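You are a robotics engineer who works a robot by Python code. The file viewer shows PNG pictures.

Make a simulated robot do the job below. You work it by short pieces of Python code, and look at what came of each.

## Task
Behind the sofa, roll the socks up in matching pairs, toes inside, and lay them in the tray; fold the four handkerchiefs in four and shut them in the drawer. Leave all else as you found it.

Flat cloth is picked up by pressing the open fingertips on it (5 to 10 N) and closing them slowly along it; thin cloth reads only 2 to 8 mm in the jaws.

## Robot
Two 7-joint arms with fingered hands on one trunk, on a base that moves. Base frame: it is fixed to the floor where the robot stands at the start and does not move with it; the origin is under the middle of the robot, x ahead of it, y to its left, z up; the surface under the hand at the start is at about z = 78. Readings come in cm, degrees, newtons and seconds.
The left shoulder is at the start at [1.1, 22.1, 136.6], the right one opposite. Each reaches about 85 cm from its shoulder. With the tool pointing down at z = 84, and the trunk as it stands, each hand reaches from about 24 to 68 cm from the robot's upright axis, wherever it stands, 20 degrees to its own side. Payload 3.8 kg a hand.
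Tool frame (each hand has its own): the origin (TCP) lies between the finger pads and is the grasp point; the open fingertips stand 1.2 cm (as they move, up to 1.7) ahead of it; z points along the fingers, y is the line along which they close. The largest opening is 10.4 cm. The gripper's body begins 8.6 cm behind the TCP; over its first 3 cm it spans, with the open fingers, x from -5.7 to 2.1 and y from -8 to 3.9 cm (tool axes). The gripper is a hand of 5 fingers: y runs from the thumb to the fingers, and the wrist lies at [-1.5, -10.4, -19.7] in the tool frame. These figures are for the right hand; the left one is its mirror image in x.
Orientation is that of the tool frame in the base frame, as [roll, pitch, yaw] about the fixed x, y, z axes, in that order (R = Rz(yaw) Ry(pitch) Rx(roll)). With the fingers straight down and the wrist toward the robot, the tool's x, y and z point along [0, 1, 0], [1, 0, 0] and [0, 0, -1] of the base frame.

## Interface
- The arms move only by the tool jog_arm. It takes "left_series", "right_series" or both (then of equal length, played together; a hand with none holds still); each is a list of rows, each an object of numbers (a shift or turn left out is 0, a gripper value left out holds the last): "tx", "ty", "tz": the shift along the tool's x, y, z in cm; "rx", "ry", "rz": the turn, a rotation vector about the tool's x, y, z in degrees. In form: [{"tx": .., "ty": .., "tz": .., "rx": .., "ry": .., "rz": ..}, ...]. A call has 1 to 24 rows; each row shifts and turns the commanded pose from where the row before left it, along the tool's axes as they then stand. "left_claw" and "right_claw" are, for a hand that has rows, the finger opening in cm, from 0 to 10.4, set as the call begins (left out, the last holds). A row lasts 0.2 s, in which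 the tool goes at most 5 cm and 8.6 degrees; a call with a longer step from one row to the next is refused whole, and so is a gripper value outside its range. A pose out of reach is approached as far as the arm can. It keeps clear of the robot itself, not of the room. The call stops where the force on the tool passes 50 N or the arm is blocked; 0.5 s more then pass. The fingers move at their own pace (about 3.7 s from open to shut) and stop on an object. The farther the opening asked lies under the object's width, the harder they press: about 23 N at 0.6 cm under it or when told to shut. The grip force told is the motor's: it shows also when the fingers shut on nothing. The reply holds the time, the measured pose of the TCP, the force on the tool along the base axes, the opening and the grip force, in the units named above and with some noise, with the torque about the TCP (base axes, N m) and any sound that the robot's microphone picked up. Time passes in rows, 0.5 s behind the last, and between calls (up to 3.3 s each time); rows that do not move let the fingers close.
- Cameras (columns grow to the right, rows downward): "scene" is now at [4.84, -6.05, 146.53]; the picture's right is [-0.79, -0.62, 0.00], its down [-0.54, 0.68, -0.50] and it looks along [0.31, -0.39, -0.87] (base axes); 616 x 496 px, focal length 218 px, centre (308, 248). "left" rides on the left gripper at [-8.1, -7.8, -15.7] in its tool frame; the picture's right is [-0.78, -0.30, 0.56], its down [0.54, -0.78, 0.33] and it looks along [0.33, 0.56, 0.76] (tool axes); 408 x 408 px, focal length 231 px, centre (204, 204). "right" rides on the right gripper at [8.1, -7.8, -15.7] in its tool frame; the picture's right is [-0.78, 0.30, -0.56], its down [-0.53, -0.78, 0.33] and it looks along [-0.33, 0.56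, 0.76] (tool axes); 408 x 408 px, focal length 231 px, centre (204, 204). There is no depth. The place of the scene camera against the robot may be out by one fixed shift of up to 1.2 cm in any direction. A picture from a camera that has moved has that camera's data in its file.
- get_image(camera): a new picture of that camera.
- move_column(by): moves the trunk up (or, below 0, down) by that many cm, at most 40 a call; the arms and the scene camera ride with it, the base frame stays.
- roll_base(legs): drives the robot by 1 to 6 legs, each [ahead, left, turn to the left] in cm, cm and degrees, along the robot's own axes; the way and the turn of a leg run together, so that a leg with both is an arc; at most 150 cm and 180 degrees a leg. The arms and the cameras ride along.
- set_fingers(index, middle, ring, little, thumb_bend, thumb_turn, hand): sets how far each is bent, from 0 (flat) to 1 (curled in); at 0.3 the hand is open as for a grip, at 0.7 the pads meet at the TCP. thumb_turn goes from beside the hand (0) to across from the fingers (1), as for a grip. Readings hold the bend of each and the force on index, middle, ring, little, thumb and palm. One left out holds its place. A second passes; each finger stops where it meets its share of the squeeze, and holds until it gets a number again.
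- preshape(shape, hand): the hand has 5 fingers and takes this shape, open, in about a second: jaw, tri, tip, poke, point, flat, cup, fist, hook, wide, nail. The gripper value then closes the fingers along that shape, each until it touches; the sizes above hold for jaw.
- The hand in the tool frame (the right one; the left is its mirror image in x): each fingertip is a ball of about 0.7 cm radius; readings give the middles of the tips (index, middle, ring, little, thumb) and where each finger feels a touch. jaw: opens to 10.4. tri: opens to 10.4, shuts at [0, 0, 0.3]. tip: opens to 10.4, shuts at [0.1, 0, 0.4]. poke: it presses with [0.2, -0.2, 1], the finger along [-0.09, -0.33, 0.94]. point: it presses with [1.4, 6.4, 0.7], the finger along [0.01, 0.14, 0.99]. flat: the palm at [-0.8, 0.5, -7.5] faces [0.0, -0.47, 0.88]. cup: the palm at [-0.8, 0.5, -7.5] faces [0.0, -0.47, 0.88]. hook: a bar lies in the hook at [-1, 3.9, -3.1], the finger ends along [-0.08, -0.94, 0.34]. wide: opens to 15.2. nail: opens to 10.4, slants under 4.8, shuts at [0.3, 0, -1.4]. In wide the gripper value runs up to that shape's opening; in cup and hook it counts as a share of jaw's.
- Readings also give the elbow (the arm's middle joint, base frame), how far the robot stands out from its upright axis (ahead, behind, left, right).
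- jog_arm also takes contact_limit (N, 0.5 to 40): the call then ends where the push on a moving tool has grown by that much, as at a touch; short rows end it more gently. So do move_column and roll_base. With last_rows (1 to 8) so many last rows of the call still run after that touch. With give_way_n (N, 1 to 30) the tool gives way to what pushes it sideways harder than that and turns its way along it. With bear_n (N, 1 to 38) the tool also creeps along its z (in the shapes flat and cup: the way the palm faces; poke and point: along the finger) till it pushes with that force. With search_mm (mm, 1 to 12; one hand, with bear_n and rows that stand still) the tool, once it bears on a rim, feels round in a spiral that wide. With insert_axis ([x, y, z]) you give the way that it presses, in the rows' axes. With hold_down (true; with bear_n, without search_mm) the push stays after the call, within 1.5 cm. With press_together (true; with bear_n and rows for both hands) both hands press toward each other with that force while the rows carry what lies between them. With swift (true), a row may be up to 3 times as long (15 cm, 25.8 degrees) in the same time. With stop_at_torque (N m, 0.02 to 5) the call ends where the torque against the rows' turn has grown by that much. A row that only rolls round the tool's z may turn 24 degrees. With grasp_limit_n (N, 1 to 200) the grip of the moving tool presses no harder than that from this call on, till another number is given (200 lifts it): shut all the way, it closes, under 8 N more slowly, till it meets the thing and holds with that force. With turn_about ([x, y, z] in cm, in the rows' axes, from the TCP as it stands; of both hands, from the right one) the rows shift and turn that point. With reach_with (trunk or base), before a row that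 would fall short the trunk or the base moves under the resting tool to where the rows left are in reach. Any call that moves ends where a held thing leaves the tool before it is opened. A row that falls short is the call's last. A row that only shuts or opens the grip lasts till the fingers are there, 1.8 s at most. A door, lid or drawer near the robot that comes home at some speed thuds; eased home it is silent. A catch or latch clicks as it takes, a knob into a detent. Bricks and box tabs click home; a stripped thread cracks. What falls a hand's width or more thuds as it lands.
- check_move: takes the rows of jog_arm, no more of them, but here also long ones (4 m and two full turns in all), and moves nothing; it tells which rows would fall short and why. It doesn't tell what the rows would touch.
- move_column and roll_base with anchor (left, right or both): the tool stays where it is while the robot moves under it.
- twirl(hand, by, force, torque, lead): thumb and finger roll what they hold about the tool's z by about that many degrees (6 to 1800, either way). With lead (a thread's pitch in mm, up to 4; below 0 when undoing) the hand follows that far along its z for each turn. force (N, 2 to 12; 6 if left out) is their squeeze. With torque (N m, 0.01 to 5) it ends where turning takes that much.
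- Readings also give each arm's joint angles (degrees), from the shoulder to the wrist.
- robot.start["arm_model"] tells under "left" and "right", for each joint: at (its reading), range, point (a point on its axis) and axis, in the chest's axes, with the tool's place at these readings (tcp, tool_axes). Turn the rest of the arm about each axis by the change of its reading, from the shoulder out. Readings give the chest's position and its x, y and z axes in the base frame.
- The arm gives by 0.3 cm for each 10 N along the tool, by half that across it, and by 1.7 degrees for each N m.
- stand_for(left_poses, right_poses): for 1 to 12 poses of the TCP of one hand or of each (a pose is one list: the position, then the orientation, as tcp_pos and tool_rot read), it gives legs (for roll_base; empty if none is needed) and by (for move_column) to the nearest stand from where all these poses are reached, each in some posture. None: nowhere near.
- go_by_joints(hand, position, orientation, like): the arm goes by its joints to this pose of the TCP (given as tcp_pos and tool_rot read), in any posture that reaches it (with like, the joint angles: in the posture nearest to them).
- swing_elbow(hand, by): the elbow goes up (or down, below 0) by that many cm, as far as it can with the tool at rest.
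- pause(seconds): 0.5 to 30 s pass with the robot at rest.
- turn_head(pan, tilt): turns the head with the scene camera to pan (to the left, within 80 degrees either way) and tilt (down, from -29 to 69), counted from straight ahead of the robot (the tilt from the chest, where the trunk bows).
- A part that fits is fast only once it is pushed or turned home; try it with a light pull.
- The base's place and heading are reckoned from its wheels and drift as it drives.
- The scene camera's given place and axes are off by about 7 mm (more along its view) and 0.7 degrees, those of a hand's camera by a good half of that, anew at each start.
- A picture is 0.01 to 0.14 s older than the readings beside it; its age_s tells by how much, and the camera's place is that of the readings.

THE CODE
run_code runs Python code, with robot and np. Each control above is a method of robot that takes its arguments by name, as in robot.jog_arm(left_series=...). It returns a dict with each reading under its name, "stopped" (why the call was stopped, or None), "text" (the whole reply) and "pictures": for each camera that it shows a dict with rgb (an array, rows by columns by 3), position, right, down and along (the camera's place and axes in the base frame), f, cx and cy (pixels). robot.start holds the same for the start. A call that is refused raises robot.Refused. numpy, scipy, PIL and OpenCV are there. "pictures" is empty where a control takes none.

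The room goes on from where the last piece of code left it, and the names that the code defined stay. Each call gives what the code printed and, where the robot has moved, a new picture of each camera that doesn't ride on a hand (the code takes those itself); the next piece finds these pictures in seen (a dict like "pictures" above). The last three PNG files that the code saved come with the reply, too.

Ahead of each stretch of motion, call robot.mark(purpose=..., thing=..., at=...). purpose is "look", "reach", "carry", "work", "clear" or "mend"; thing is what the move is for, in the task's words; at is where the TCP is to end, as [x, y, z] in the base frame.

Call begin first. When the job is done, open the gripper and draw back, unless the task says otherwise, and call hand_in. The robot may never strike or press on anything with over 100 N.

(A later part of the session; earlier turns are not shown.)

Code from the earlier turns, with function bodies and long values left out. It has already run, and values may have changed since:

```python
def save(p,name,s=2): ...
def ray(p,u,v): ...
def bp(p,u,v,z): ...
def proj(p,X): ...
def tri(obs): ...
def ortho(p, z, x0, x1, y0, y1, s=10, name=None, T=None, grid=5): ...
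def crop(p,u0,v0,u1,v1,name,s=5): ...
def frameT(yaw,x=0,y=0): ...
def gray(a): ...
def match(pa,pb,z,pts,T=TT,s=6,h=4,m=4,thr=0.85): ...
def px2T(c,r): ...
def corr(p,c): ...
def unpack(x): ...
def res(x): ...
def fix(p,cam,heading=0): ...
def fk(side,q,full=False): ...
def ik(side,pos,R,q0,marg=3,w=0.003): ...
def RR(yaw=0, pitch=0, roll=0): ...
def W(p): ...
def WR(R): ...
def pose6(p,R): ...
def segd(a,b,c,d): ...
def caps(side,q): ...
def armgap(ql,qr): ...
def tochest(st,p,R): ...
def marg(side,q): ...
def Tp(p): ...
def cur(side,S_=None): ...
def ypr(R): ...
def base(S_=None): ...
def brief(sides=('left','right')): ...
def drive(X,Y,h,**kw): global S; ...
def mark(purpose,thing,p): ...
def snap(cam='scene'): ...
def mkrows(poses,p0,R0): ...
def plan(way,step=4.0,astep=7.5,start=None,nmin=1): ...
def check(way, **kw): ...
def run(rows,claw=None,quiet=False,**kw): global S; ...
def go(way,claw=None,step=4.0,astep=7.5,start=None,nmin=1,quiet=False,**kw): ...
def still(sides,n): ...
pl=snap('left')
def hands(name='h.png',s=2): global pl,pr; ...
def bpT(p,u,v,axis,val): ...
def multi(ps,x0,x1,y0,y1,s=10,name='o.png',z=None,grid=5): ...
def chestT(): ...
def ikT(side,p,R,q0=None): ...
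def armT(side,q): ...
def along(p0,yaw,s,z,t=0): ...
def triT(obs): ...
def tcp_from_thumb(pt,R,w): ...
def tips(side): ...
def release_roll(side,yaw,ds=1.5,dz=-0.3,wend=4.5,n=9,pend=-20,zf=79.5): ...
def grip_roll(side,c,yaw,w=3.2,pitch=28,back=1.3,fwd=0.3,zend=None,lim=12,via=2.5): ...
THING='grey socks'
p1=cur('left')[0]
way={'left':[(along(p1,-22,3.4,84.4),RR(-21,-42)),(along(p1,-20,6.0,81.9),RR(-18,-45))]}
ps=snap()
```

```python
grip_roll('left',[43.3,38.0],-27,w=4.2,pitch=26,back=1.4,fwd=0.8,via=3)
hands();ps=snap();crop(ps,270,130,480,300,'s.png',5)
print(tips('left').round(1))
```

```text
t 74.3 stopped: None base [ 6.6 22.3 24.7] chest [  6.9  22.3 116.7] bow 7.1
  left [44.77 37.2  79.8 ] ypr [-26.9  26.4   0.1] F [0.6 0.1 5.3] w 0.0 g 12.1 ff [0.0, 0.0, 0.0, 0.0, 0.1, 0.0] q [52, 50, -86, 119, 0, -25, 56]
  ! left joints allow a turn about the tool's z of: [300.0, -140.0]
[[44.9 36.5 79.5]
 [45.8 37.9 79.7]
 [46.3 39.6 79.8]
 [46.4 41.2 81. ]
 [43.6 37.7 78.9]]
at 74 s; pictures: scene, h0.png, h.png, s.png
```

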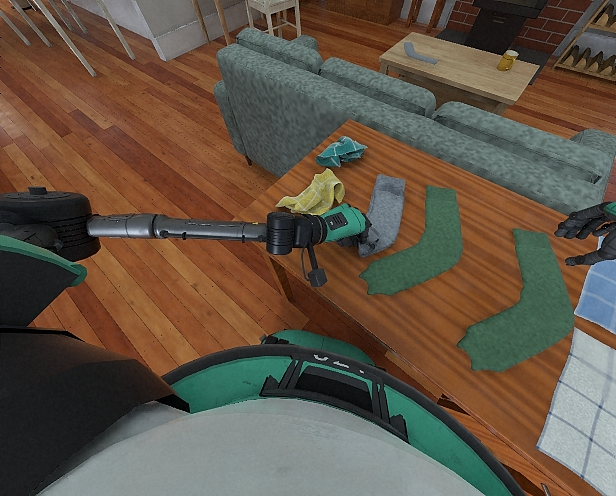

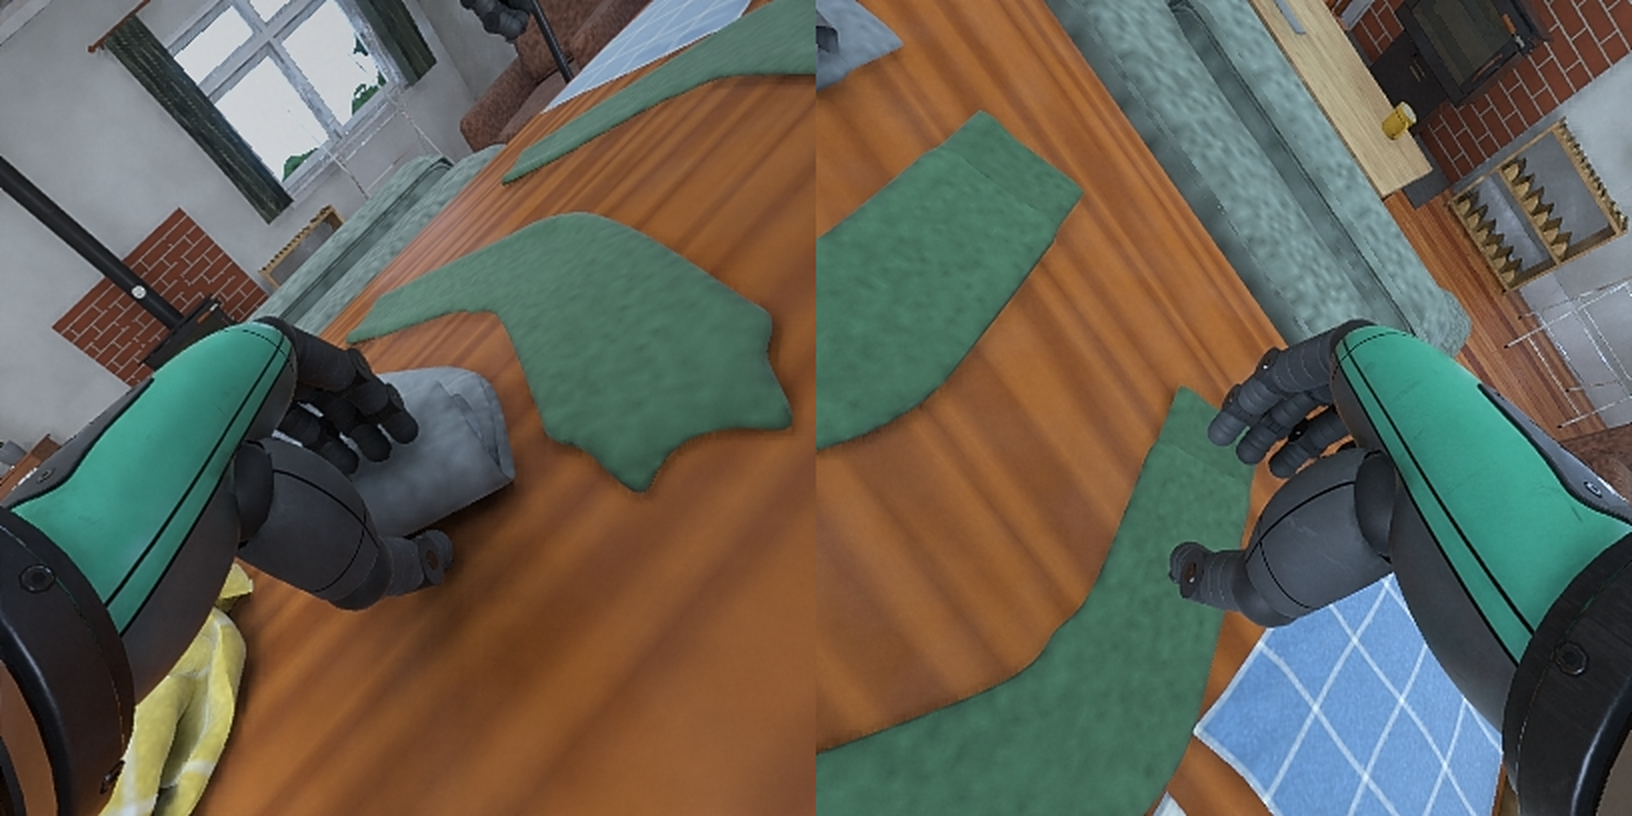

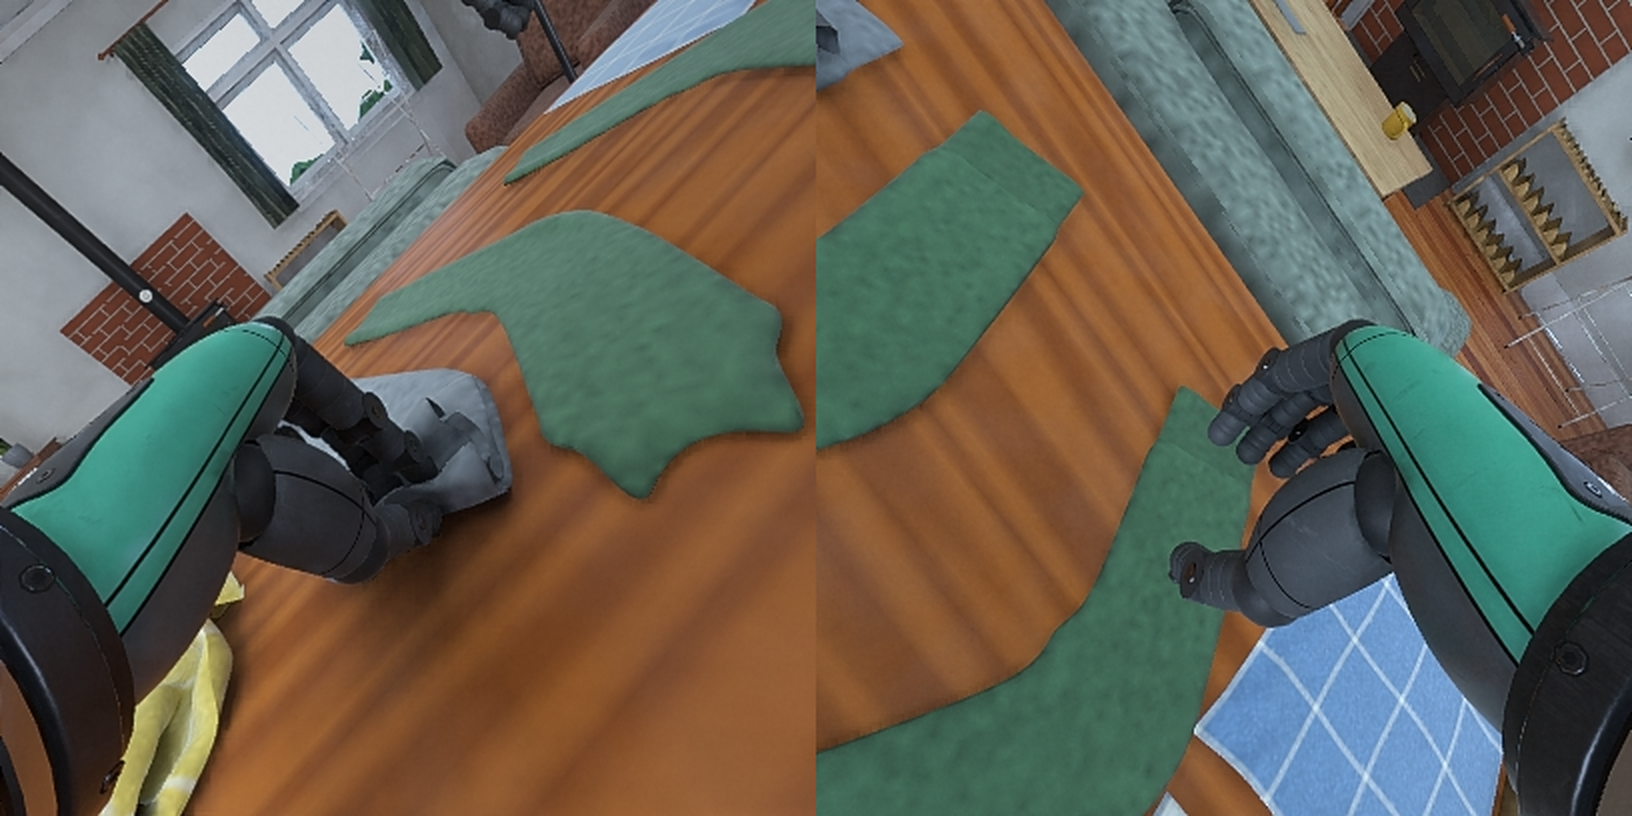

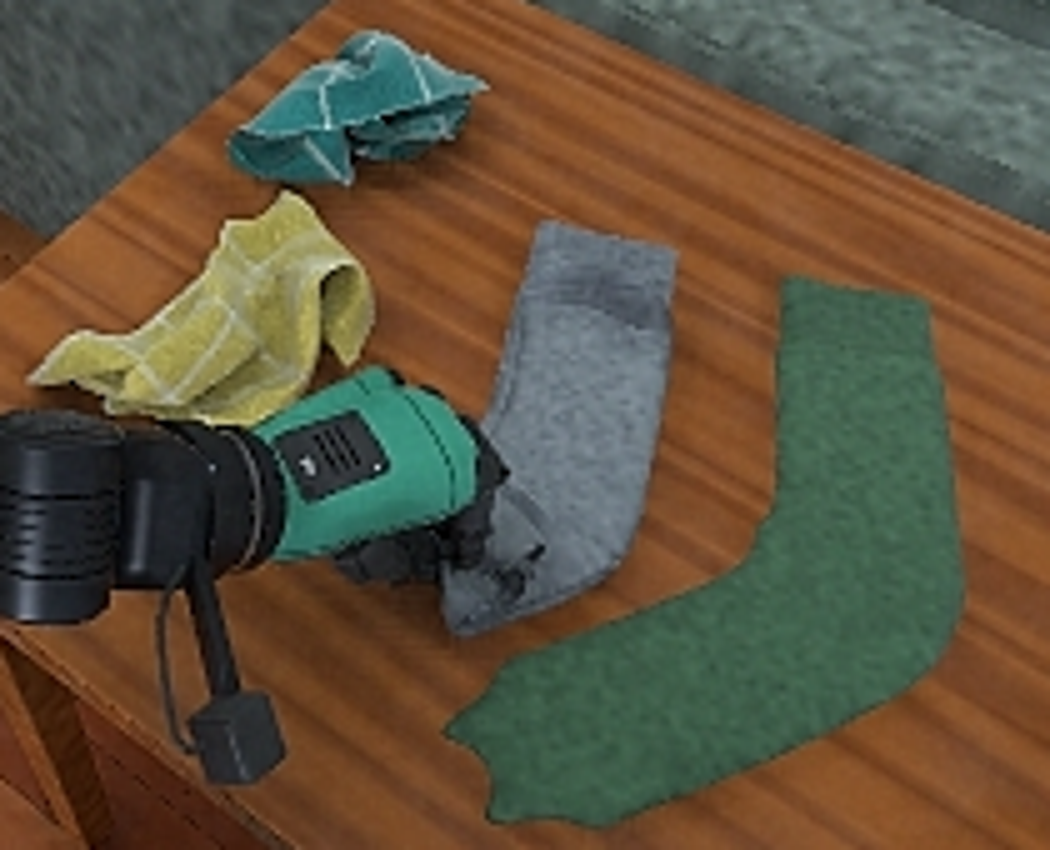

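```python
way={'left':[([41.2,37.8,82.2],RR(-23,8)),([43.8,36.4,84.8],RR(-6,-15))]}
way2={'left':[([48.6,36.2,84.8],RR(9,-32)),([52.0,37.2,82.4],RR(17,-38))]}
check({'left':way['left']+way2['left']})
mark('work',THING,way2['left'][-1][0])
go({'left':way['left']+way2['left']},step=2,astep=7)
hands();ps=snap();crop(ps,270,130,480,300,'s.png',5);crop(pl,160,150,290,290,'a.png',7)
```

```text
check: every row is in reach
left fingertips at the last pose, as now bent (base frame): [[61.4, 16.9, 81.5], [61.7, 18.7, 81.5], [61.7, 20.4, 81.9], [62.6, 21.8, 82.9], [60.2, 17.6, 82.7]]
t 77.7 stopped: None base [ 6.6 22.3 24.7] chest [  6.9  22.3 116.7] bow 7.1
  left [51.95 37.23 82.08] ypr [ 17.2 -38.1  -0.1] F [-0.1 -0.4  0.5] w 0.0 g 12.1 ff [0.1, 0.0, 0.0, 0.0, 0.0, 0.0] q [78, 5, -82, 64, 71, -87, 51]
  ! left joints allow a turn about the tool's z of: [80.0, -50.0]
at 78 s; pictures: scene, h.png, s.png, a.png
```

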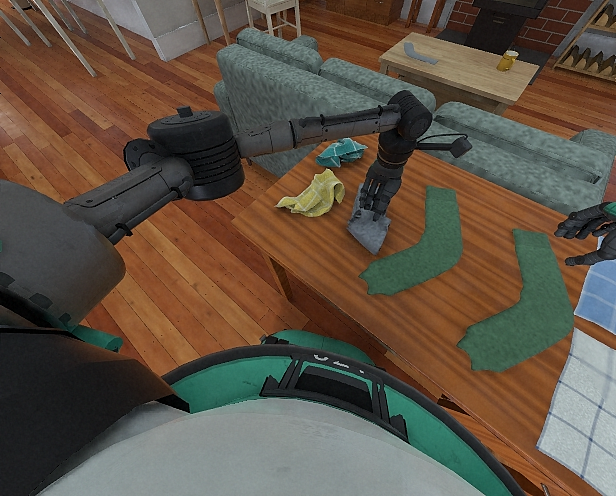

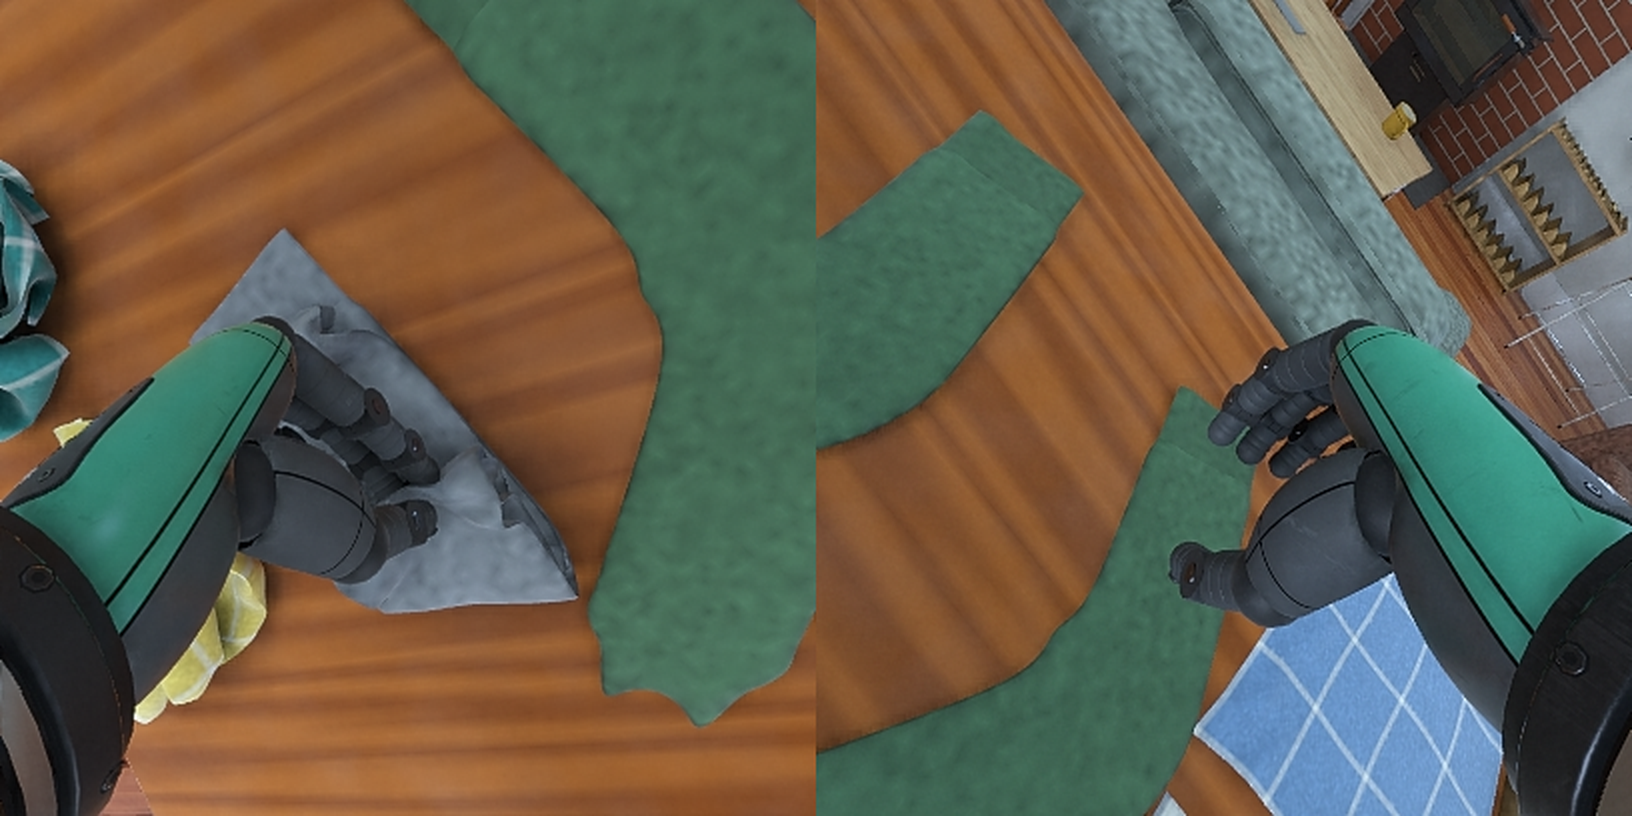

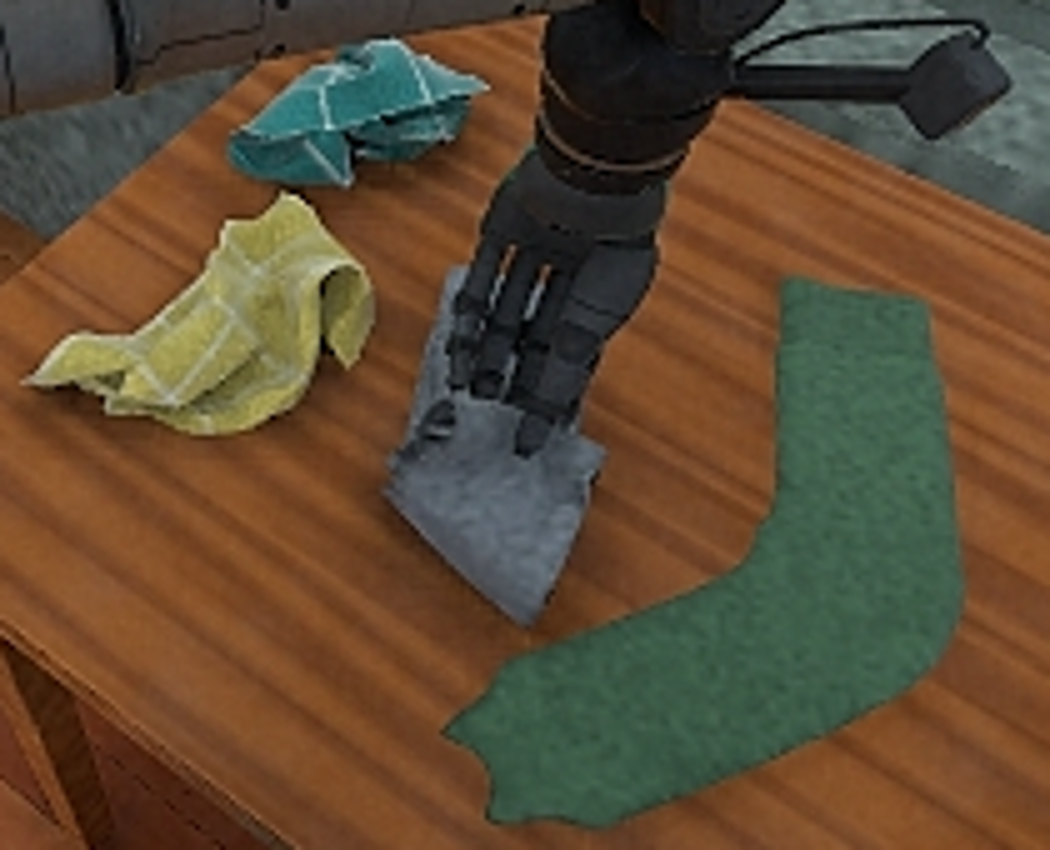

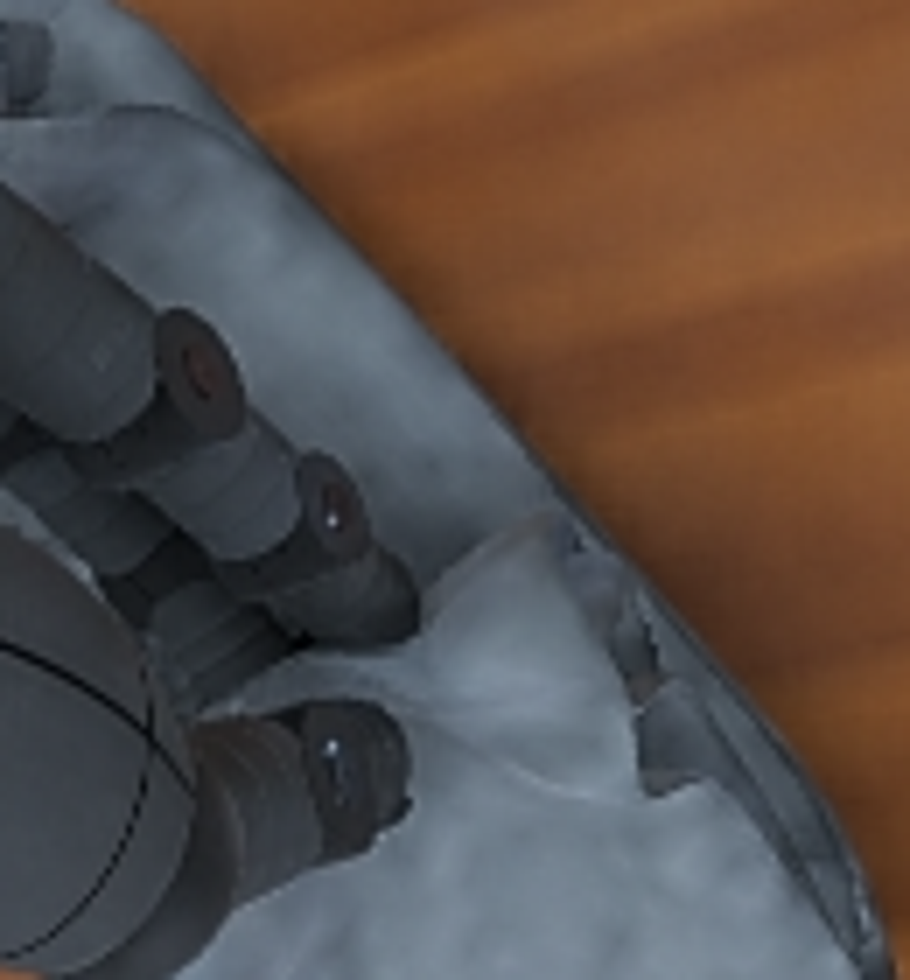

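```python
p1=cur('left')[0]
mark('clear',THING,[48,36.5,86.5])
release_roll('left',17,ds=0.5,dz=0.4,wend=3.4,n=6,pend=-18,zf=81)
hands('h0.png')
go({'left':[(along(p1,17,1.2,86),RR(15,-8)),(along(p1,17,-4,86.8),RR(8,10))]},claw={'left':5},step=2.5)
hands();ps=snap();crop(pl,160,170,330,320,'a.png',6)
multi([pl,ps],33,75,22,52,s=18,z=79.4)
```

```text
t 79.4 stopped: None base [ 6.6 22.3 24.7] chest [  7.   22.3 116.6] bow 7.2
  left [53.47 37.99 82.7 ] ypr [ 16.9 -18.    0.2] F [0.  0.2 0.6] w 3.47 g 0.0 ff [0.0, 0.0, 0.1, 0.0, 0.0, 0.1] q [80, 14, -88, 85, 56, -78, 65]
  ! left joints allow a turn about the tool's z of: [100.0, -80.0]
t 80.6 stopped: None base [ 6.6 22.3 24.7] chest [  6.9  22.3 116.6] bow 7.2
  left [48.08 35.99 86.91] ypr [ 8.3 10.3 -0.3] F [0.2 0.1 0.2] w 4.88 g 0.0 ff [0.1, 0.0, 0.0, 0.1, 0.0, 0.0] q [80, 28, -96, 121, 22, -78, 84]
  ! left joints allow a turn about the tool's z of: [60.0, -100.0]
at 81 s; pictures: scene, h.png, a.png, o.png
```

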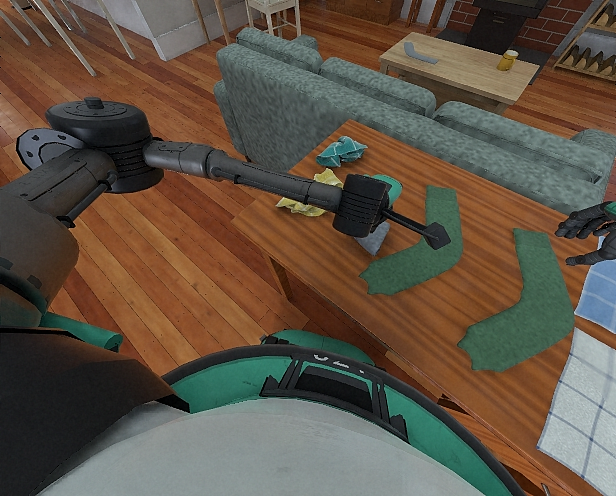

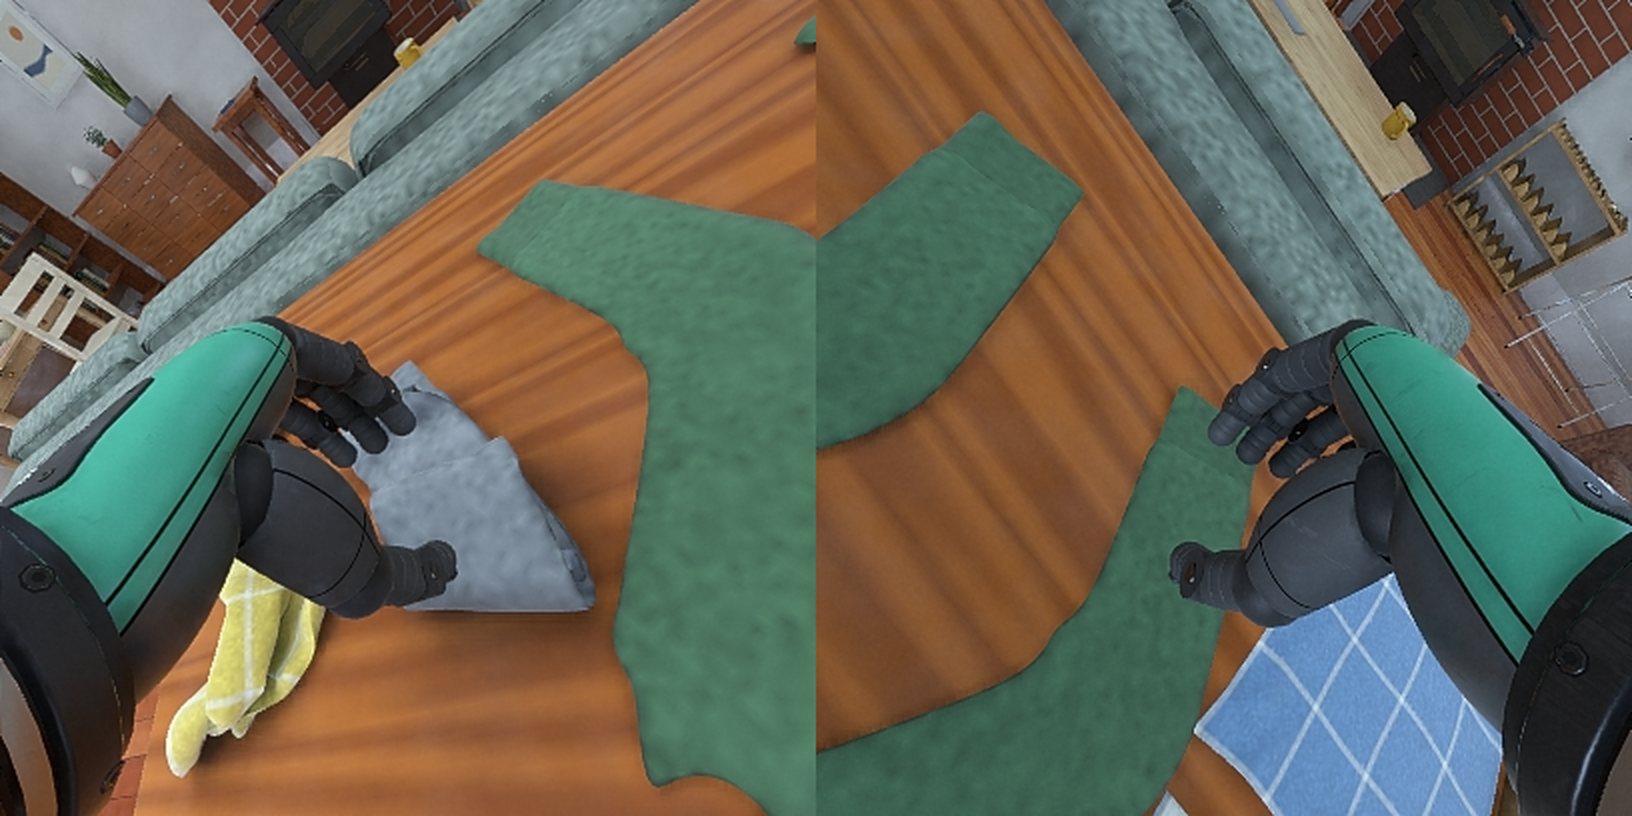

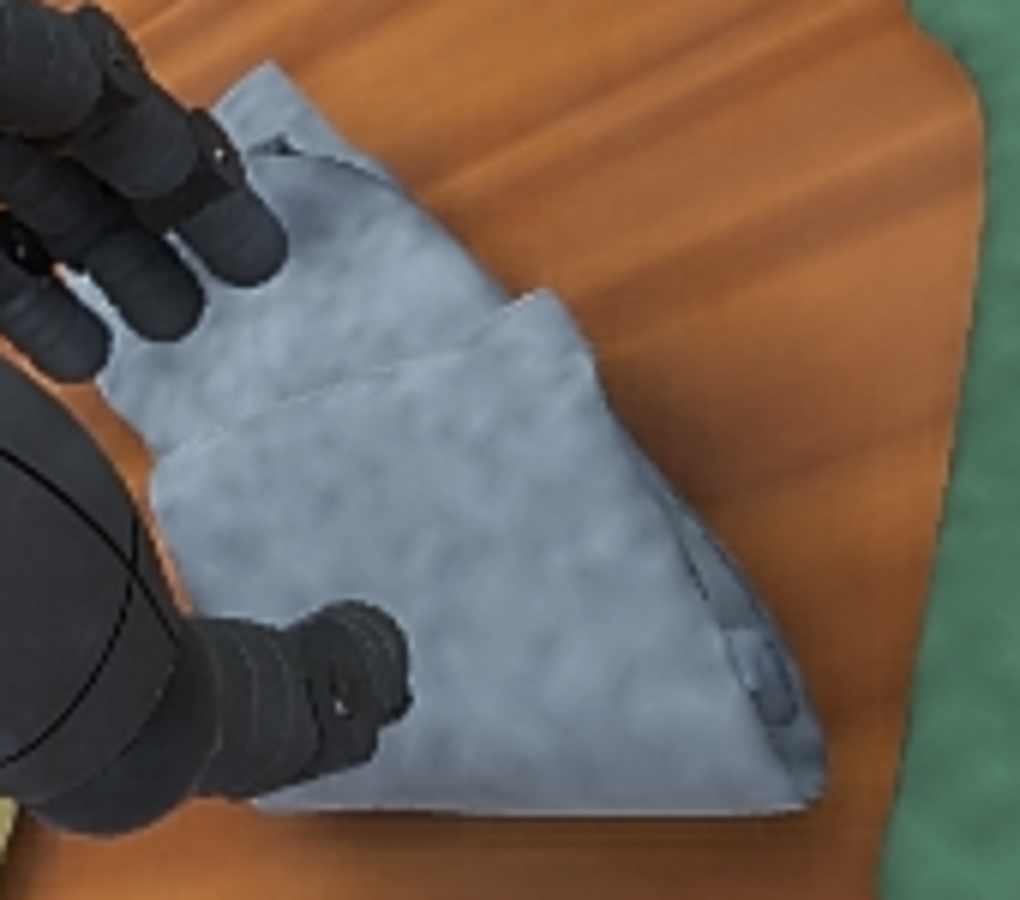

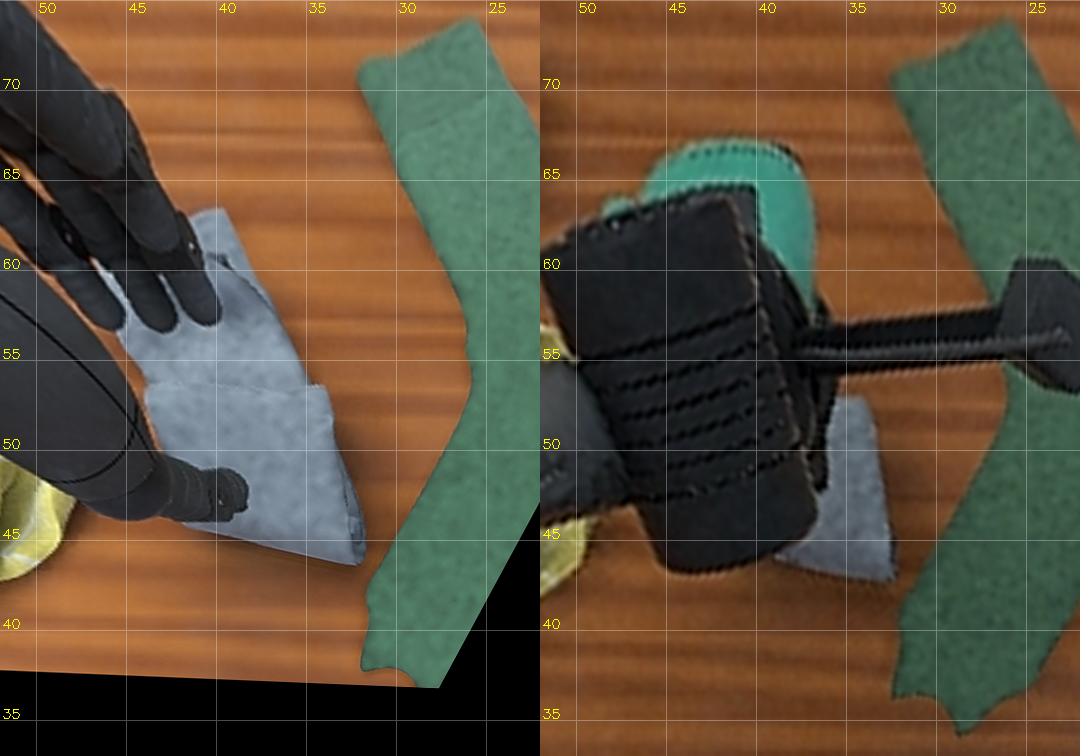

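```python
grip_roll('left',[44.3,37.2],-8,w=4.6,pitch=26,back=1.4,fwd=1.6,via=3)
hands('h1.png');print(tips('left').round(1))
way={'left':[([41.5,35.8,82.2],RR(-4,8)),([43.6,35.6,85.2],RR(8,-15)),([48.4,37.0,85.4],RR(19,-32)),([52.0,38.6,83.0],RR(24,-40))]}
check(way)
```

```text
t 84.4 stopped: None base [ 6.6 22.3 24.7] chest [  6.9  22.3 116.8] bow 7.1
  left [46.65 36.93 79.87] ypr [-7.9 26.5 -0.2] F [-0.1 -0.3  7.7] w 0.0 g 10.2 ff [0.0, 0.1, 0.0, 0.1, 2.3, 0.0] q [68, 40, -106, 120, -17, -52, 91]
  ! left joints allow a turn about the tool's z of: [330.0, -120.0]
[[47.4 36.2 79.7]
 [47.7 37.8 80. ]
 [47.2 39.7 79.8]
 [46.8 41.3 81. ]
 [45.5 37.  78.9]]
check: every row is in reach
left fingertips at the last pose, as now bent (base frame): [[62.3, 18.2, 81.8], [62.3, 20.0, 81.8], [61.8, 21.7, 82.5], [62.5, 23.2, 83.5], [60.9, 18.8, 83.0]]
at 85 s; pictures: scene, h0.png, h1.png
```

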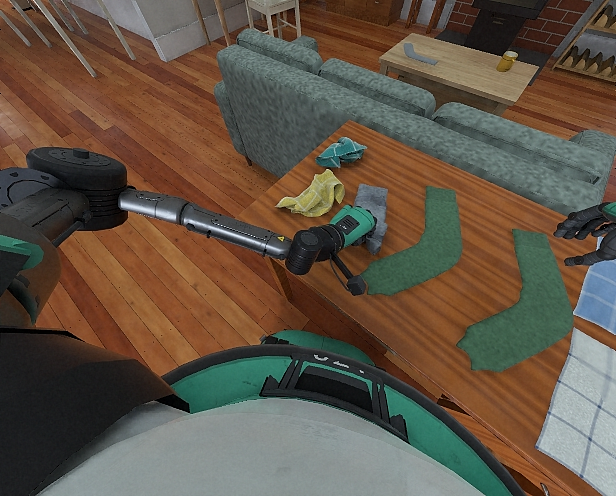

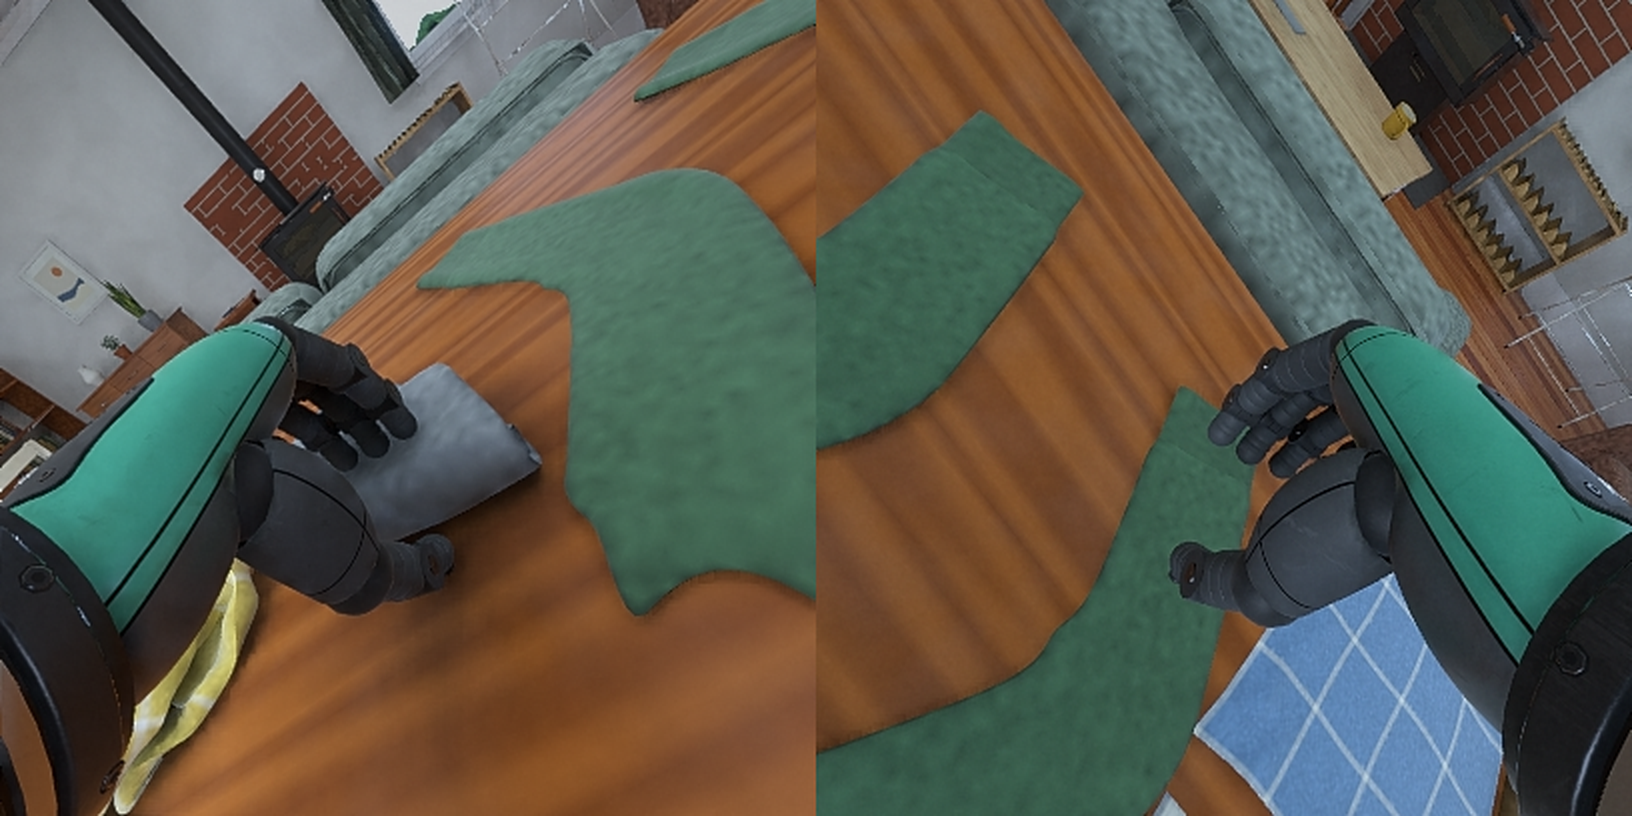

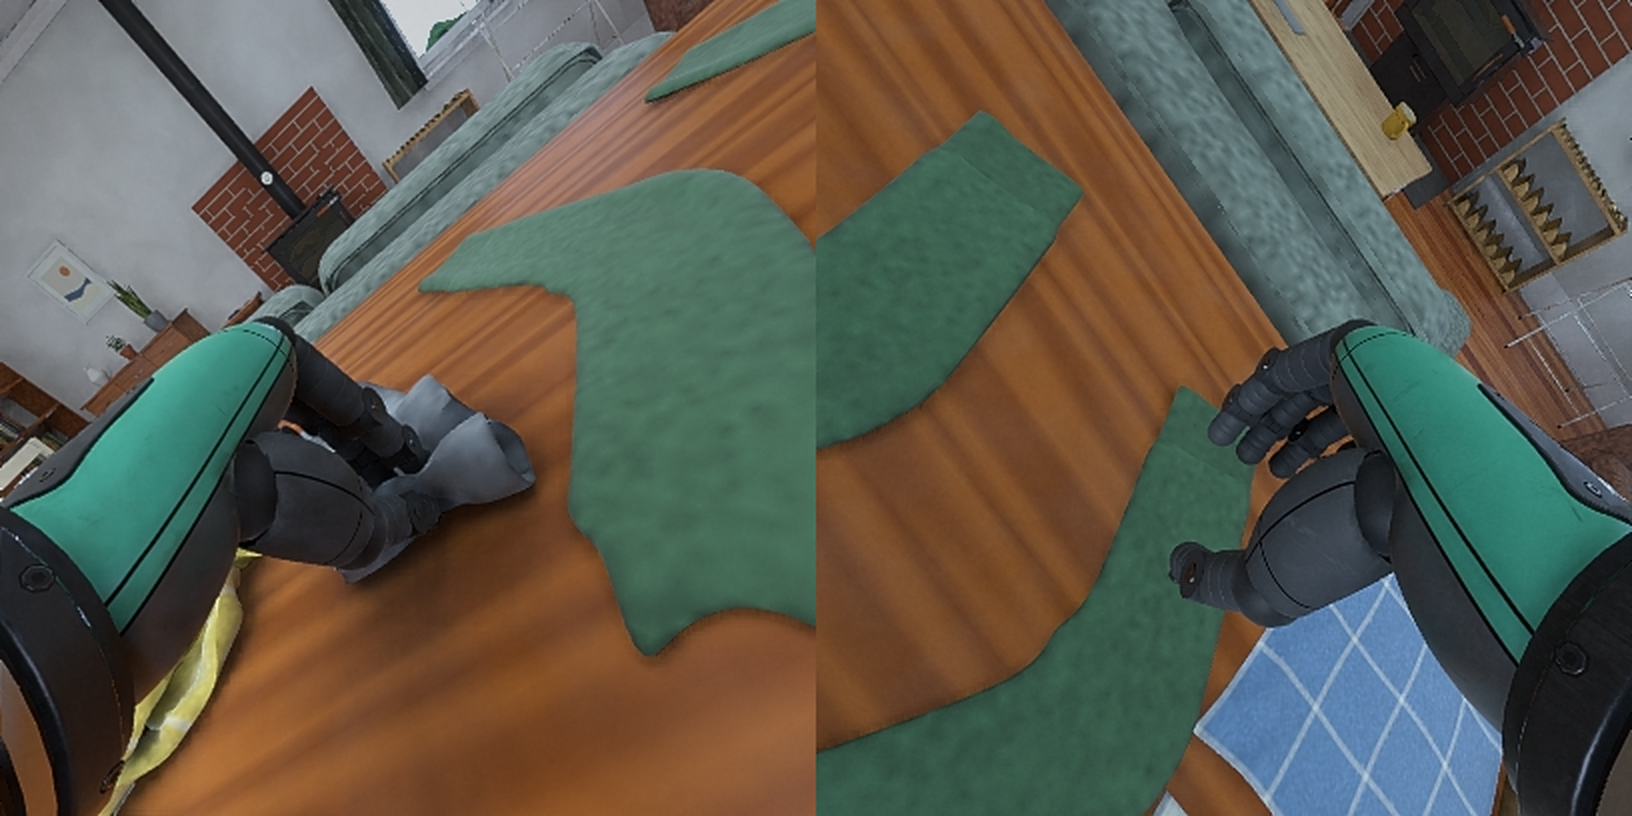

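```python
way={'left':[([41.8,35.6,82.2],RR(-4,8)),([43.6,35.6,84.7],RR(8,-15)),([48.2,37.0,85.0],RR(18,-32)),([51.8,38.6,82.9],RR(22,-40))]}
mark('work',THING,way['left'][-1][0])
go(way,step=2,astep=7)
hands('h0.png');ps=snap();crop(ps,270,130,480,300,'s0.png',5)
```

```text
t 88.1 stopped: None base [ 6.6 22.3 24.7] chest [  6.9  22.3 116.7] bow 7.1
  left [51.85 38.65 82.57] ypr [ 22.3 -40.5   0.1] F [ 0.2 -0.3  0.7] w 0.0 g 11.6 ff [0.1, 0.0, 0.0, 0.0, 0.1, 0.1] q [81, 7, -86, 63, 77, -87, 54]
  ! left joints allow a turn about the tool's z of: [80.0, -50.0]
at 88 s; pictures: scene, h0.png, s0.png
```

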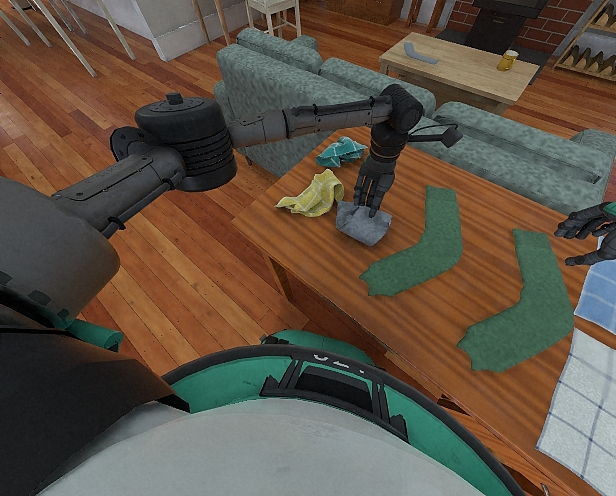

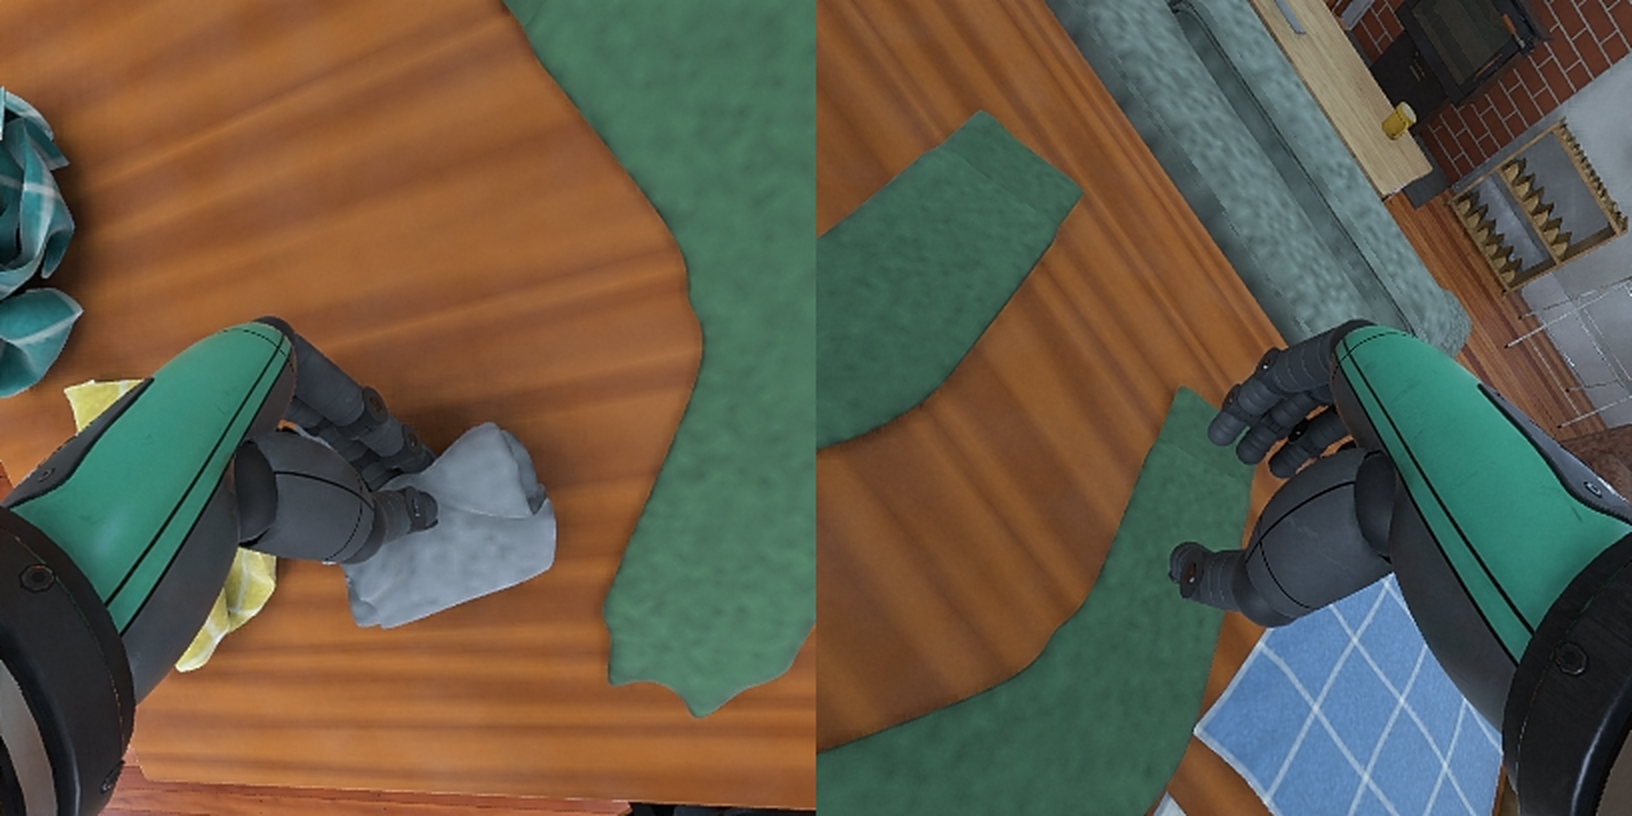

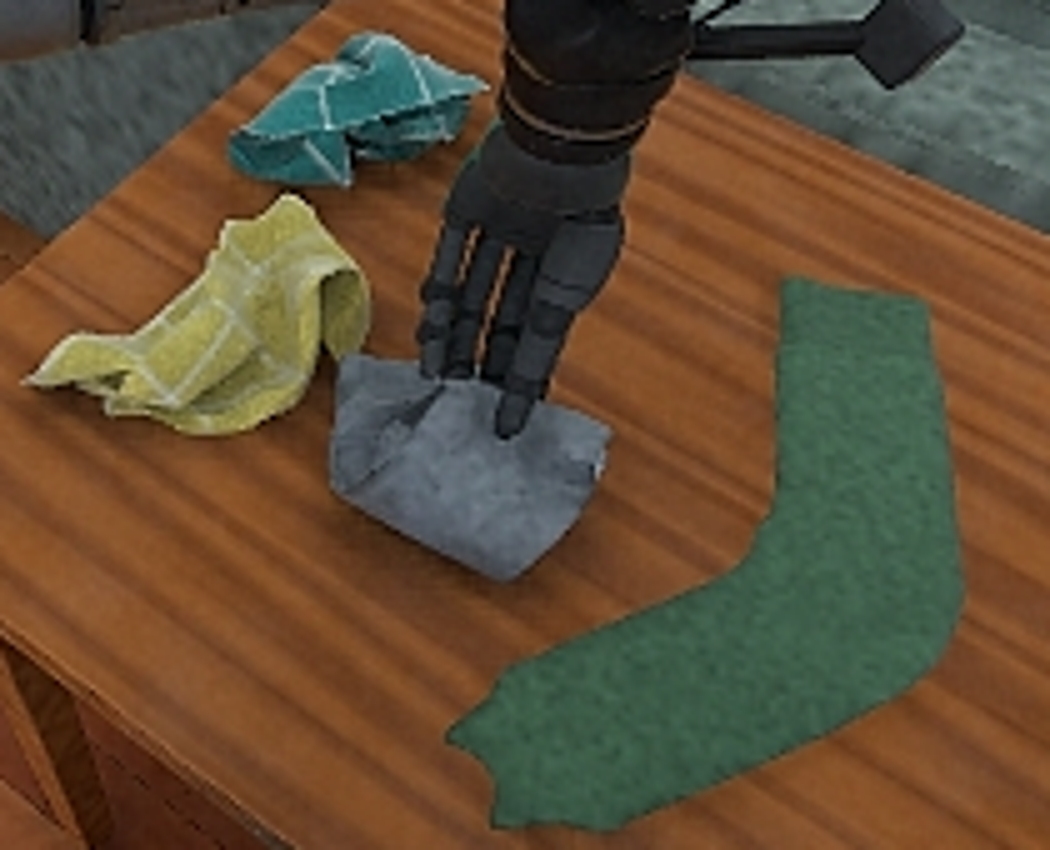

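```python
multi([pl,ps],36,64,26,54,s=26,z=78.4)
```

```text
at 88 s; pictures: o.png
```

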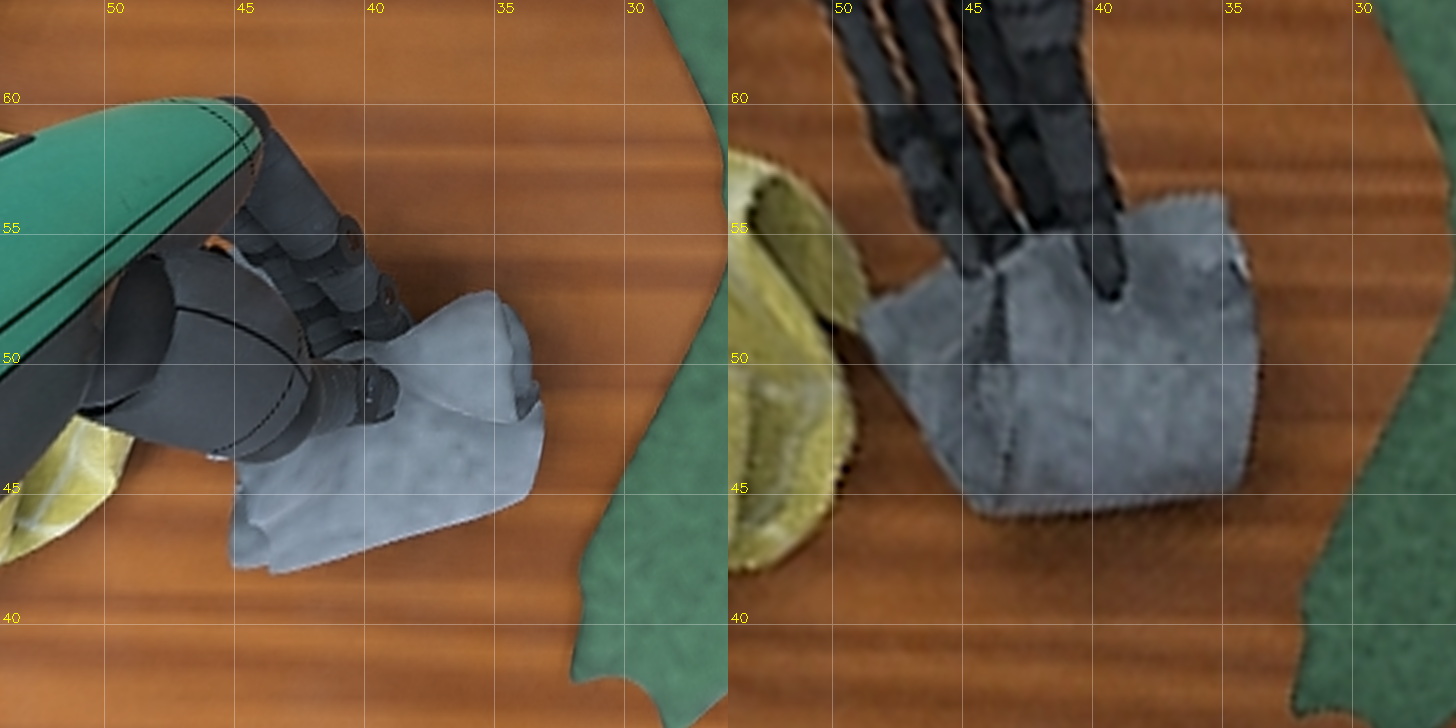

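```python
way={'left':[([51.4,41,83.4],RR(29,-38)),([50.6,43.4,82.8],RR(36,-38))]}
check(way)
mark('work',THING,way['left'][-1][0])
go(way,step=1.5,astep=6)
hands('h0.png');ps=snap();multi([pl,ps],36,64,26,54,s=26,z=78.4)
```

```text
check: every row is in reach
left fingertips at the last pose, as now bent (base frame): [[62.7, 23.2, 81.9], [62.2, 25.0, 82.0], [61.4, 26.5, 82.8], [61.8, 28.2, 83.6], [61.2, 23.5, 83.0]]
t 89.6 stopped: None base [ 6.6 22.3 24.7] chest [  6.9  22.4 116.7] bow 7.2
  left [50.61 43.46 82.71] ypr [ 35.6 -37.7  -0.3] F [ 0.2 -0.5  0.6] w 0.0 g 12.1 ff [0.0, 0.1, 0.1, 0.0, 0.1, 0.1] q [80, 18, -85, 75, 76, -85, 67]
  ! left joints allow a turn about the tool's z of: [100.0, -60.0]
at 90 s; pictures: scene, h0.png, o.png
```

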